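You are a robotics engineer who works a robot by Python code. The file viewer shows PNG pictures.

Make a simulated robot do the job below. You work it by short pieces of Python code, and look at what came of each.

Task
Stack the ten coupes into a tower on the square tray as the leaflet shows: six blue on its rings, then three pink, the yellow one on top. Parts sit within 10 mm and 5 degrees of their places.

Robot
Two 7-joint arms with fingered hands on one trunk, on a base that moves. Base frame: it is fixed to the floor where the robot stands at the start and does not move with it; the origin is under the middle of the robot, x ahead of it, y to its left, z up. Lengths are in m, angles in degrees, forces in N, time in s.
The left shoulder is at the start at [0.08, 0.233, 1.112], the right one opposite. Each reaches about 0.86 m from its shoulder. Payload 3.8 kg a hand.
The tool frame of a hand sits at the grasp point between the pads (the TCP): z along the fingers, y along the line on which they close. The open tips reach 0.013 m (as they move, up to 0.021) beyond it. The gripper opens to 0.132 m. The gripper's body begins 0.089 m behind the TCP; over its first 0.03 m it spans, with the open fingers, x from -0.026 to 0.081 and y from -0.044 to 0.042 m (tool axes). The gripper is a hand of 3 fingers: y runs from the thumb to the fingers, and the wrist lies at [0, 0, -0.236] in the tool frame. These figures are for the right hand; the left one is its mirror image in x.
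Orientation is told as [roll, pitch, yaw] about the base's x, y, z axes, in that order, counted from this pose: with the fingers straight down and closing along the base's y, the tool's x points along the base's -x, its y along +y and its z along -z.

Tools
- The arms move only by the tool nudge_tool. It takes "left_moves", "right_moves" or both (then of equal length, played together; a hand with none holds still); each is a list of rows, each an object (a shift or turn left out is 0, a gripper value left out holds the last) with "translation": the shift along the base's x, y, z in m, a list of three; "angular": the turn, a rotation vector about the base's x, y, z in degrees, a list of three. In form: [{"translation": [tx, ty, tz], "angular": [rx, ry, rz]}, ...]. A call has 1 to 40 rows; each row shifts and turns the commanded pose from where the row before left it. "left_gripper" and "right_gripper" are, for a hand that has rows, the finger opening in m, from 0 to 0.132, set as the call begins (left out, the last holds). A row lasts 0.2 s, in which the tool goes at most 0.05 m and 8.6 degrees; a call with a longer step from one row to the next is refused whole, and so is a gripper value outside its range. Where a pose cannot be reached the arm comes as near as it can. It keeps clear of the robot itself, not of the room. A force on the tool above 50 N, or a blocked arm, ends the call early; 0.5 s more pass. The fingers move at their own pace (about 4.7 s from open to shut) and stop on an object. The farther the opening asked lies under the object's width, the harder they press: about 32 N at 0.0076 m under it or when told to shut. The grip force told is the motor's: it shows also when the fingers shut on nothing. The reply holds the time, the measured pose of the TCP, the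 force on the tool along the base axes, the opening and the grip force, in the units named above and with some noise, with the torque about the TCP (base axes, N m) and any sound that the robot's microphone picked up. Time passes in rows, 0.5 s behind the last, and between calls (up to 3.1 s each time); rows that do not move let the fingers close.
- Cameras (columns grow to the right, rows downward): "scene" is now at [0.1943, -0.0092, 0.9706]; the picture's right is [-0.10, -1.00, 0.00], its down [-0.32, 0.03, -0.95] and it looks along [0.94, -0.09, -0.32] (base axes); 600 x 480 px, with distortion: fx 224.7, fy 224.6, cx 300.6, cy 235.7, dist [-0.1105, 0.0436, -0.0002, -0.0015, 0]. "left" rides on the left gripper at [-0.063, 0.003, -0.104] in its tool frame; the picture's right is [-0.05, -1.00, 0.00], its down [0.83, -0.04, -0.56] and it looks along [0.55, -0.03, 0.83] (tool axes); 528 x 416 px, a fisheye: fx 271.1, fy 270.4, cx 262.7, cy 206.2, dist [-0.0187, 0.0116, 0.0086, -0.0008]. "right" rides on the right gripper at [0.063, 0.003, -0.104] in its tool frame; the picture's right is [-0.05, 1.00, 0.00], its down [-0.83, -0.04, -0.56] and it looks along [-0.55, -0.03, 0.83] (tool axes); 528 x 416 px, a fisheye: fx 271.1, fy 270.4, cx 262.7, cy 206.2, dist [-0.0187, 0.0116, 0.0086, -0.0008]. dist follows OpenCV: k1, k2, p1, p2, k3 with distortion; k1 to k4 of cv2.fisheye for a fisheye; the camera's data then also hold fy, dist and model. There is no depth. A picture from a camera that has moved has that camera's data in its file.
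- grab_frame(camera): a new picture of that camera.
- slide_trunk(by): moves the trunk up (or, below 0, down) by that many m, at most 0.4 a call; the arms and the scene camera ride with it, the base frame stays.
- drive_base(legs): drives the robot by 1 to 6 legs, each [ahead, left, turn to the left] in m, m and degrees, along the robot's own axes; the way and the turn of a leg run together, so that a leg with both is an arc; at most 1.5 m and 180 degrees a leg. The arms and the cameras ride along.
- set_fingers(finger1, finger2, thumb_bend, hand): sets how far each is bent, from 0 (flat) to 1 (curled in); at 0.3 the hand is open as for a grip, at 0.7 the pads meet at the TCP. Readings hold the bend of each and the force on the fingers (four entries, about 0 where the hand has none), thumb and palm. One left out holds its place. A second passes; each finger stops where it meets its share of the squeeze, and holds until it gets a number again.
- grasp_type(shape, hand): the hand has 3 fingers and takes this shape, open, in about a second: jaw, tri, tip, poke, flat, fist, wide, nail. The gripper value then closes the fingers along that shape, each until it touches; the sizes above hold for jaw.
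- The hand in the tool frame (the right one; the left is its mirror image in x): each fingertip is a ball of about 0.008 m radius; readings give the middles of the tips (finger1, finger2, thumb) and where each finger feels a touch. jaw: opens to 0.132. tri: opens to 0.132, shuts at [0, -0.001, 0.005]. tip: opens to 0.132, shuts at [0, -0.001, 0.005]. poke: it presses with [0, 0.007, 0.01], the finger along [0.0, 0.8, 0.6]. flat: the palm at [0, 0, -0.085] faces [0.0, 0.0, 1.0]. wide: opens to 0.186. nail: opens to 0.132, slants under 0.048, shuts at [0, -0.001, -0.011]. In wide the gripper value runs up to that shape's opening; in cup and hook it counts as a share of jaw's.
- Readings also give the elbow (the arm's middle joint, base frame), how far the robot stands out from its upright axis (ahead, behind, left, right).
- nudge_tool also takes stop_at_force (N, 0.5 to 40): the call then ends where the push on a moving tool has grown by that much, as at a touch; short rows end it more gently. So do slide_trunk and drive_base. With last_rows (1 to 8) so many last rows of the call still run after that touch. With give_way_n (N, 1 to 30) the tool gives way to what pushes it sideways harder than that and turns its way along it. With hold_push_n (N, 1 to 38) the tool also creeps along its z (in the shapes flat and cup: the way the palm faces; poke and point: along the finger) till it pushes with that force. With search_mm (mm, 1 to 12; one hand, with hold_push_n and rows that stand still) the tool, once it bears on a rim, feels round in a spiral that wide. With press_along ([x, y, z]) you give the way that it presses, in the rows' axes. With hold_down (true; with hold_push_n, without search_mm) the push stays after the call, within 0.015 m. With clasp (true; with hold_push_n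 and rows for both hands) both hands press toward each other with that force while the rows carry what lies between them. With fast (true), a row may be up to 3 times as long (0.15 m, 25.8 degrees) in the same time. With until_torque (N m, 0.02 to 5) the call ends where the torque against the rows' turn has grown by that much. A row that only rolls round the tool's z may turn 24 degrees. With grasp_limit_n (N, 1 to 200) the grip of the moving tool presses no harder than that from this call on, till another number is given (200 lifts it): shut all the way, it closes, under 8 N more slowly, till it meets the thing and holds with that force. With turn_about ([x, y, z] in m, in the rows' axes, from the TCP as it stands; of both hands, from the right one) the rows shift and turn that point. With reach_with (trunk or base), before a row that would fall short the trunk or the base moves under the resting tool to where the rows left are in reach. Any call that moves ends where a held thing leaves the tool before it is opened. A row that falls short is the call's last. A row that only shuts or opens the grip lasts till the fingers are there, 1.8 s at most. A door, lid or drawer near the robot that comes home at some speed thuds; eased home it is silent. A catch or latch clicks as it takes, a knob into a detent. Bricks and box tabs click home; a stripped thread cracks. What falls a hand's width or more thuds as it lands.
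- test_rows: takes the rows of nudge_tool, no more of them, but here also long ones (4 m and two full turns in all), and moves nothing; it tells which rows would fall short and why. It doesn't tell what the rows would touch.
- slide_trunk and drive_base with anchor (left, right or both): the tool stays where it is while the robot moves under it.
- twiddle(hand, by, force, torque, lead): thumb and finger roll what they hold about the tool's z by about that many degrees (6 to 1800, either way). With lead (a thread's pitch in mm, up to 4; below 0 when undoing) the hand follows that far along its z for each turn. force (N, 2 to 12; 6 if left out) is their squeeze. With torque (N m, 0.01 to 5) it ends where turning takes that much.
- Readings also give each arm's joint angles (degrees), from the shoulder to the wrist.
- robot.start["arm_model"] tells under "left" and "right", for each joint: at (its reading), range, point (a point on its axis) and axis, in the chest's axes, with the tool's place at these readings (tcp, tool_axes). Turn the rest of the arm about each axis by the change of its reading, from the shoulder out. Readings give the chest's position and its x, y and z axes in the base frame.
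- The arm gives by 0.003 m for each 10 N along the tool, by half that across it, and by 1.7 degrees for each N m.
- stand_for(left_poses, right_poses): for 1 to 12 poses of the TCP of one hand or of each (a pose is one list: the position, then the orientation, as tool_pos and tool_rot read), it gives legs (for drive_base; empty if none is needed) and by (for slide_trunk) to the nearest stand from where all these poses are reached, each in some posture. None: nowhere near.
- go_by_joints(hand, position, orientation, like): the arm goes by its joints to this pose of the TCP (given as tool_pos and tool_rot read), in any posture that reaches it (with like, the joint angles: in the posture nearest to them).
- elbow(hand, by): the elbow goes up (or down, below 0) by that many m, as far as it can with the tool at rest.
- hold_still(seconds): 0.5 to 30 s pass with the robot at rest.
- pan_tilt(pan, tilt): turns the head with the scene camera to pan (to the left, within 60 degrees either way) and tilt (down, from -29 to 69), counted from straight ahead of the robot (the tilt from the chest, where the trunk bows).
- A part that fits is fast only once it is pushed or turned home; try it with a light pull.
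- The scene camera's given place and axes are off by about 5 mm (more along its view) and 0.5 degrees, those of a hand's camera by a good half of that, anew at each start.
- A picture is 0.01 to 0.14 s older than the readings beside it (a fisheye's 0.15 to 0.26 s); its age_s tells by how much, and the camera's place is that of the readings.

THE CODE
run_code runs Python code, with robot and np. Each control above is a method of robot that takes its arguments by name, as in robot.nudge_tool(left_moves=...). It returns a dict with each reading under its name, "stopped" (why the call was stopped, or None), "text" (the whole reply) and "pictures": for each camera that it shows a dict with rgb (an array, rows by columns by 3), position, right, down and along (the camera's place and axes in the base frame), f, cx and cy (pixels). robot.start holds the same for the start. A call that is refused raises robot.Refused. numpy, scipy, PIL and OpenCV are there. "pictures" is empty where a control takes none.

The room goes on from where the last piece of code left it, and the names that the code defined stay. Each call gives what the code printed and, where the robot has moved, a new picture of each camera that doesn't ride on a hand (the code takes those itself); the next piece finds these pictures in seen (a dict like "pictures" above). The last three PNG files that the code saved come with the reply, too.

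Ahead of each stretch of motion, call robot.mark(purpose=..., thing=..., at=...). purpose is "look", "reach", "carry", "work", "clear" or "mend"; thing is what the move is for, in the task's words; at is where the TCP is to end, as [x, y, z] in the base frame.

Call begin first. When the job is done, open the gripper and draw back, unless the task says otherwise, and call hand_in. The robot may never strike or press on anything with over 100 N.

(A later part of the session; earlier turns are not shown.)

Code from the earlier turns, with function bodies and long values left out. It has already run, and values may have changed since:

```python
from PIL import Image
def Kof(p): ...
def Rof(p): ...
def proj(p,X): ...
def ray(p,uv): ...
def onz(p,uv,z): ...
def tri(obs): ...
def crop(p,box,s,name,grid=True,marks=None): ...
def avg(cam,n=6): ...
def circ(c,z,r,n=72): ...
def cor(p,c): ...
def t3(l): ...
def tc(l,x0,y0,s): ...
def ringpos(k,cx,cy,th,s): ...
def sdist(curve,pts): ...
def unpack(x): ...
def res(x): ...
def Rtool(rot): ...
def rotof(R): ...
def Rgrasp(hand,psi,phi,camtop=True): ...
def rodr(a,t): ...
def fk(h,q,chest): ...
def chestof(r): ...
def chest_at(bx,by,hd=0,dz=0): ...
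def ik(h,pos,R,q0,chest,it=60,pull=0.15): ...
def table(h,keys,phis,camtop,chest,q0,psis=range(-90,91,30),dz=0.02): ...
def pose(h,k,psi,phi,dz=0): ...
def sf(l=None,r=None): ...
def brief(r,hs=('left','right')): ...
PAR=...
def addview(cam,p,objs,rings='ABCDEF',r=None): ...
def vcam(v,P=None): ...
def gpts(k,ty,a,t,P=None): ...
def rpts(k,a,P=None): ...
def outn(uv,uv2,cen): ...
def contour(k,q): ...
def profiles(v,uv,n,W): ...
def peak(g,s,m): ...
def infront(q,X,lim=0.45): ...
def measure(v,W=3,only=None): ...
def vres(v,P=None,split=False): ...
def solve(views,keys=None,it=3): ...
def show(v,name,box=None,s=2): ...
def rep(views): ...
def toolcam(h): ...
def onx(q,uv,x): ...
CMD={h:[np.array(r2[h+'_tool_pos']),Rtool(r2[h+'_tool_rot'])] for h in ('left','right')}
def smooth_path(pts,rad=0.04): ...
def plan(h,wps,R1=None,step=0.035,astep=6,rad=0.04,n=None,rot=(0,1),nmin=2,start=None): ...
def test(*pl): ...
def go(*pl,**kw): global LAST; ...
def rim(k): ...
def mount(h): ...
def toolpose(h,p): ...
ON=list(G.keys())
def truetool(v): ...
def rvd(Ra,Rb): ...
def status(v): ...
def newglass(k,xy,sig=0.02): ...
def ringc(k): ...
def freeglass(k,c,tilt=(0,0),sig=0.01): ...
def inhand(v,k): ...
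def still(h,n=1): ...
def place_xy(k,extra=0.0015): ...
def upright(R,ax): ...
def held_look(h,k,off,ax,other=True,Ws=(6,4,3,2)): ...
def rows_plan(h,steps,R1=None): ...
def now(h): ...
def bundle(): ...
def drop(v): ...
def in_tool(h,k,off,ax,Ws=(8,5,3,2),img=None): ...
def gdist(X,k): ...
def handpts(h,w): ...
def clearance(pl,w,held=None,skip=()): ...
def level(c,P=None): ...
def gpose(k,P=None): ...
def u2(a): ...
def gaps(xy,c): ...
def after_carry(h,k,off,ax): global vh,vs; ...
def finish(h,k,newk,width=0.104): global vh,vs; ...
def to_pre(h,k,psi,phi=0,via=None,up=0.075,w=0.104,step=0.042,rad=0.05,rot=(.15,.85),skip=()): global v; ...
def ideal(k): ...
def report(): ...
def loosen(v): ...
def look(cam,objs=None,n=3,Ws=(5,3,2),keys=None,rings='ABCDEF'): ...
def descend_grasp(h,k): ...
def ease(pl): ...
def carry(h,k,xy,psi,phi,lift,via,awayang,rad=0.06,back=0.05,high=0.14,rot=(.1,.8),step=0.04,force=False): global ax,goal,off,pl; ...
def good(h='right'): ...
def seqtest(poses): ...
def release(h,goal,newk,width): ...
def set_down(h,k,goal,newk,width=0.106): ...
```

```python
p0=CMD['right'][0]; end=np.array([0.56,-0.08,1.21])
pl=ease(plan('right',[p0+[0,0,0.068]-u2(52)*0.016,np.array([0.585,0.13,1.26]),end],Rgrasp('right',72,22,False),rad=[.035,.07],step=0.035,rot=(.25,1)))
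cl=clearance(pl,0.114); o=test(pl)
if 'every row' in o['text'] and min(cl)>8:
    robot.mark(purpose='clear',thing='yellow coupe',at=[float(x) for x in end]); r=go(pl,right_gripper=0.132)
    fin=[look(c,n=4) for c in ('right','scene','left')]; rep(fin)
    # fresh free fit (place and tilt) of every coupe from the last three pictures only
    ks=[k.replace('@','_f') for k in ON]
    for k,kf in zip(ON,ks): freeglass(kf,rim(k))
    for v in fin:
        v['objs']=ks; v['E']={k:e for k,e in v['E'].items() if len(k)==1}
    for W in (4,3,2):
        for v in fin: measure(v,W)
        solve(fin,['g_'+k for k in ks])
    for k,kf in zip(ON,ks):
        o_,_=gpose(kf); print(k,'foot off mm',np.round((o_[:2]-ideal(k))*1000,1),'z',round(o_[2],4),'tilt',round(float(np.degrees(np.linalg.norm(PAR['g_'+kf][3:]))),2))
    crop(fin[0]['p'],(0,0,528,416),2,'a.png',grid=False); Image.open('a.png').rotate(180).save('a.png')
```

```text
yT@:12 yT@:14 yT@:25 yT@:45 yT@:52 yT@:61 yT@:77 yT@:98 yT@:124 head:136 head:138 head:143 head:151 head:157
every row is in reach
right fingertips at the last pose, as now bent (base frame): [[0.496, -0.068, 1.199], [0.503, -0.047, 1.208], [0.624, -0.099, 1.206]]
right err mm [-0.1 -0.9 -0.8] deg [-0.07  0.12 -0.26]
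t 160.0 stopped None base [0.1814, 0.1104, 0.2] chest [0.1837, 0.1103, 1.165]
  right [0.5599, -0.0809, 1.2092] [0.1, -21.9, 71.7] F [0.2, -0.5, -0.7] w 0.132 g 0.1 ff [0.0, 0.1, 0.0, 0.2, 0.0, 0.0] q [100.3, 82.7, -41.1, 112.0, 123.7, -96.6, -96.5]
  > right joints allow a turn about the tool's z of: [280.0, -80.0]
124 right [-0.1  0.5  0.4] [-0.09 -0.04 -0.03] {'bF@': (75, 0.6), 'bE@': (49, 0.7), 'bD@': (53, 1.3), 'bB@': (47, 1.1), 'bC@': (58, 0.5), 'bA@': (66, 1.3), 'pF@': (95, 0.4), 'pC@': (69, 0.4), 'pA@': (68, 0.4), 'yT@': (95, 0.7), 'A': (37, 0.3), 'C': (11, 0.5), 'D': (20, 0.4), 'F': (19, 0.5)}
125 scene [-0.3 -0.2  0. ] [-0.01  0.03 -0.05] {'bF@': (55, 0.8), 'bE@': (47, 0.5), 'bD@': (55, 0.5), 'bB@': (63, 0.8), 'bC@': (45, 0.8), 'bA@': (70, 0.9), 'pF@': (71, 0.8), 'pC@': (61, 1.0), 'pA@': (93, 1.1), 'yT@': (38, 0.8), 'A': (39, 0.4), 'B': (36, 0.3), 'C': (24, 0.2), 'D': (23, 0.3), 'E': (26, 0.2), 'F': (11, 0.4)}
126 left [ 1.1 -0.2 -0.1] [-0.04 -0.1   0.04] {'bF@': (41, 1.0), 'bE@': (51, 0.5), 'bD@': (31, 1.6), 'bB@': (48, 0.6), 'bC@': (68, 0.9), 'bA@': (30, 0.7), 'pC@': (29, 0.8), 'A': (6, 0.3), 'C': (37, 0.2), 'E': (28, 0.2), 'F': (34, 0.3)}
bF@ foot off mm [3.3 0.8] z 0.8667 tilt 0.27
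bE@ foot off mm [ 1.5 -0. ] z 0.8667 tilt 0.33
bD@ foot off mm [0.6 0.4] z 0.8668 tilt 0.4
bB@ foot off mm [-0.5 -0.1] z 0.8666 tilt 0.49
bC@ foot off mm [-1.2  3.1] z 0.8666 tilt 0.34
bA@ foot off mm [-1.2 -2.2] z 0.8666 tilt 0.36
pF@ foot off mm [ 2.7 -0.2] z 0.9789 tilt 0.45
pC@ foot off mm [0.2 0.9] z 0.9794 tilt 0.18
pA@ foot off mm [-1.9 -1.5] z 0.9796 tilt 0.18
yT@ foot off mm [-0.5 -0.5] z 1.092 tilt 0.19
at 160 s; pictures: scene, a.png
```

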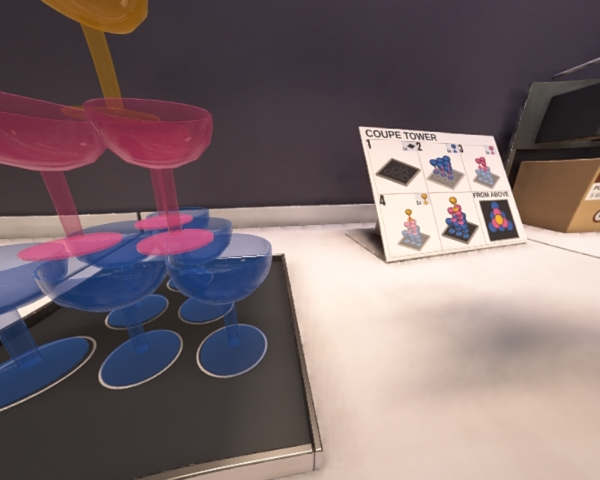

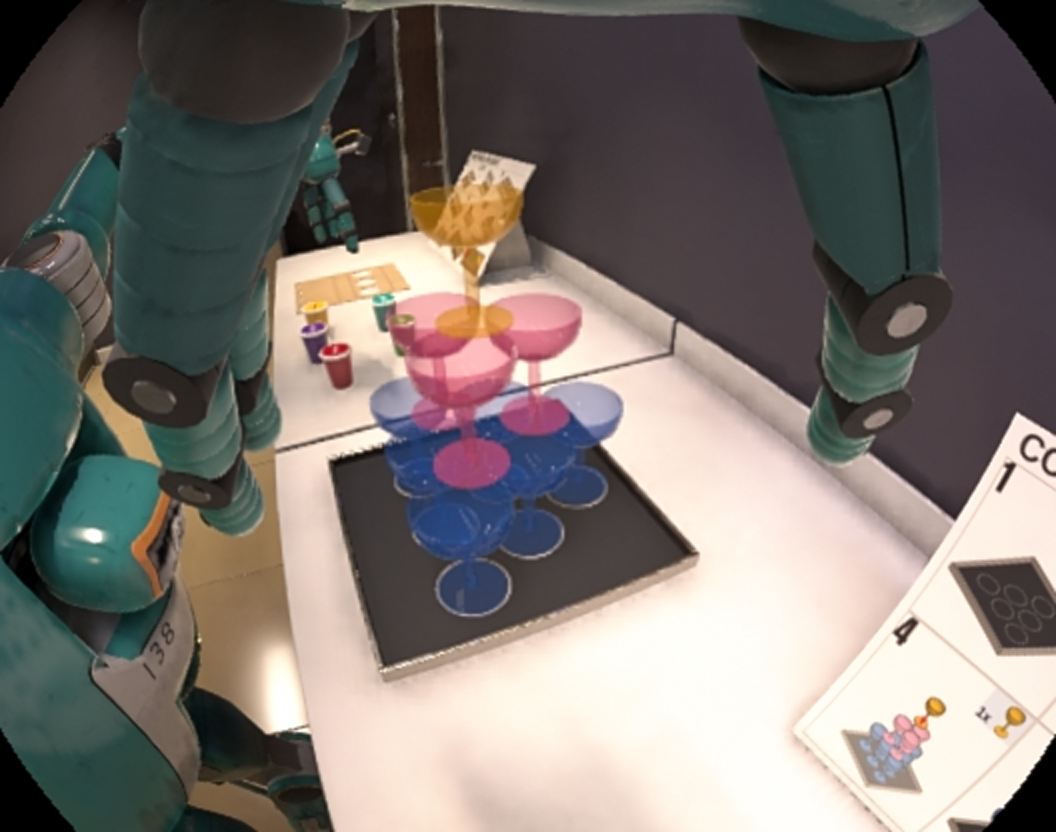

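Request:
hand_in()

```text
Handed in.
```

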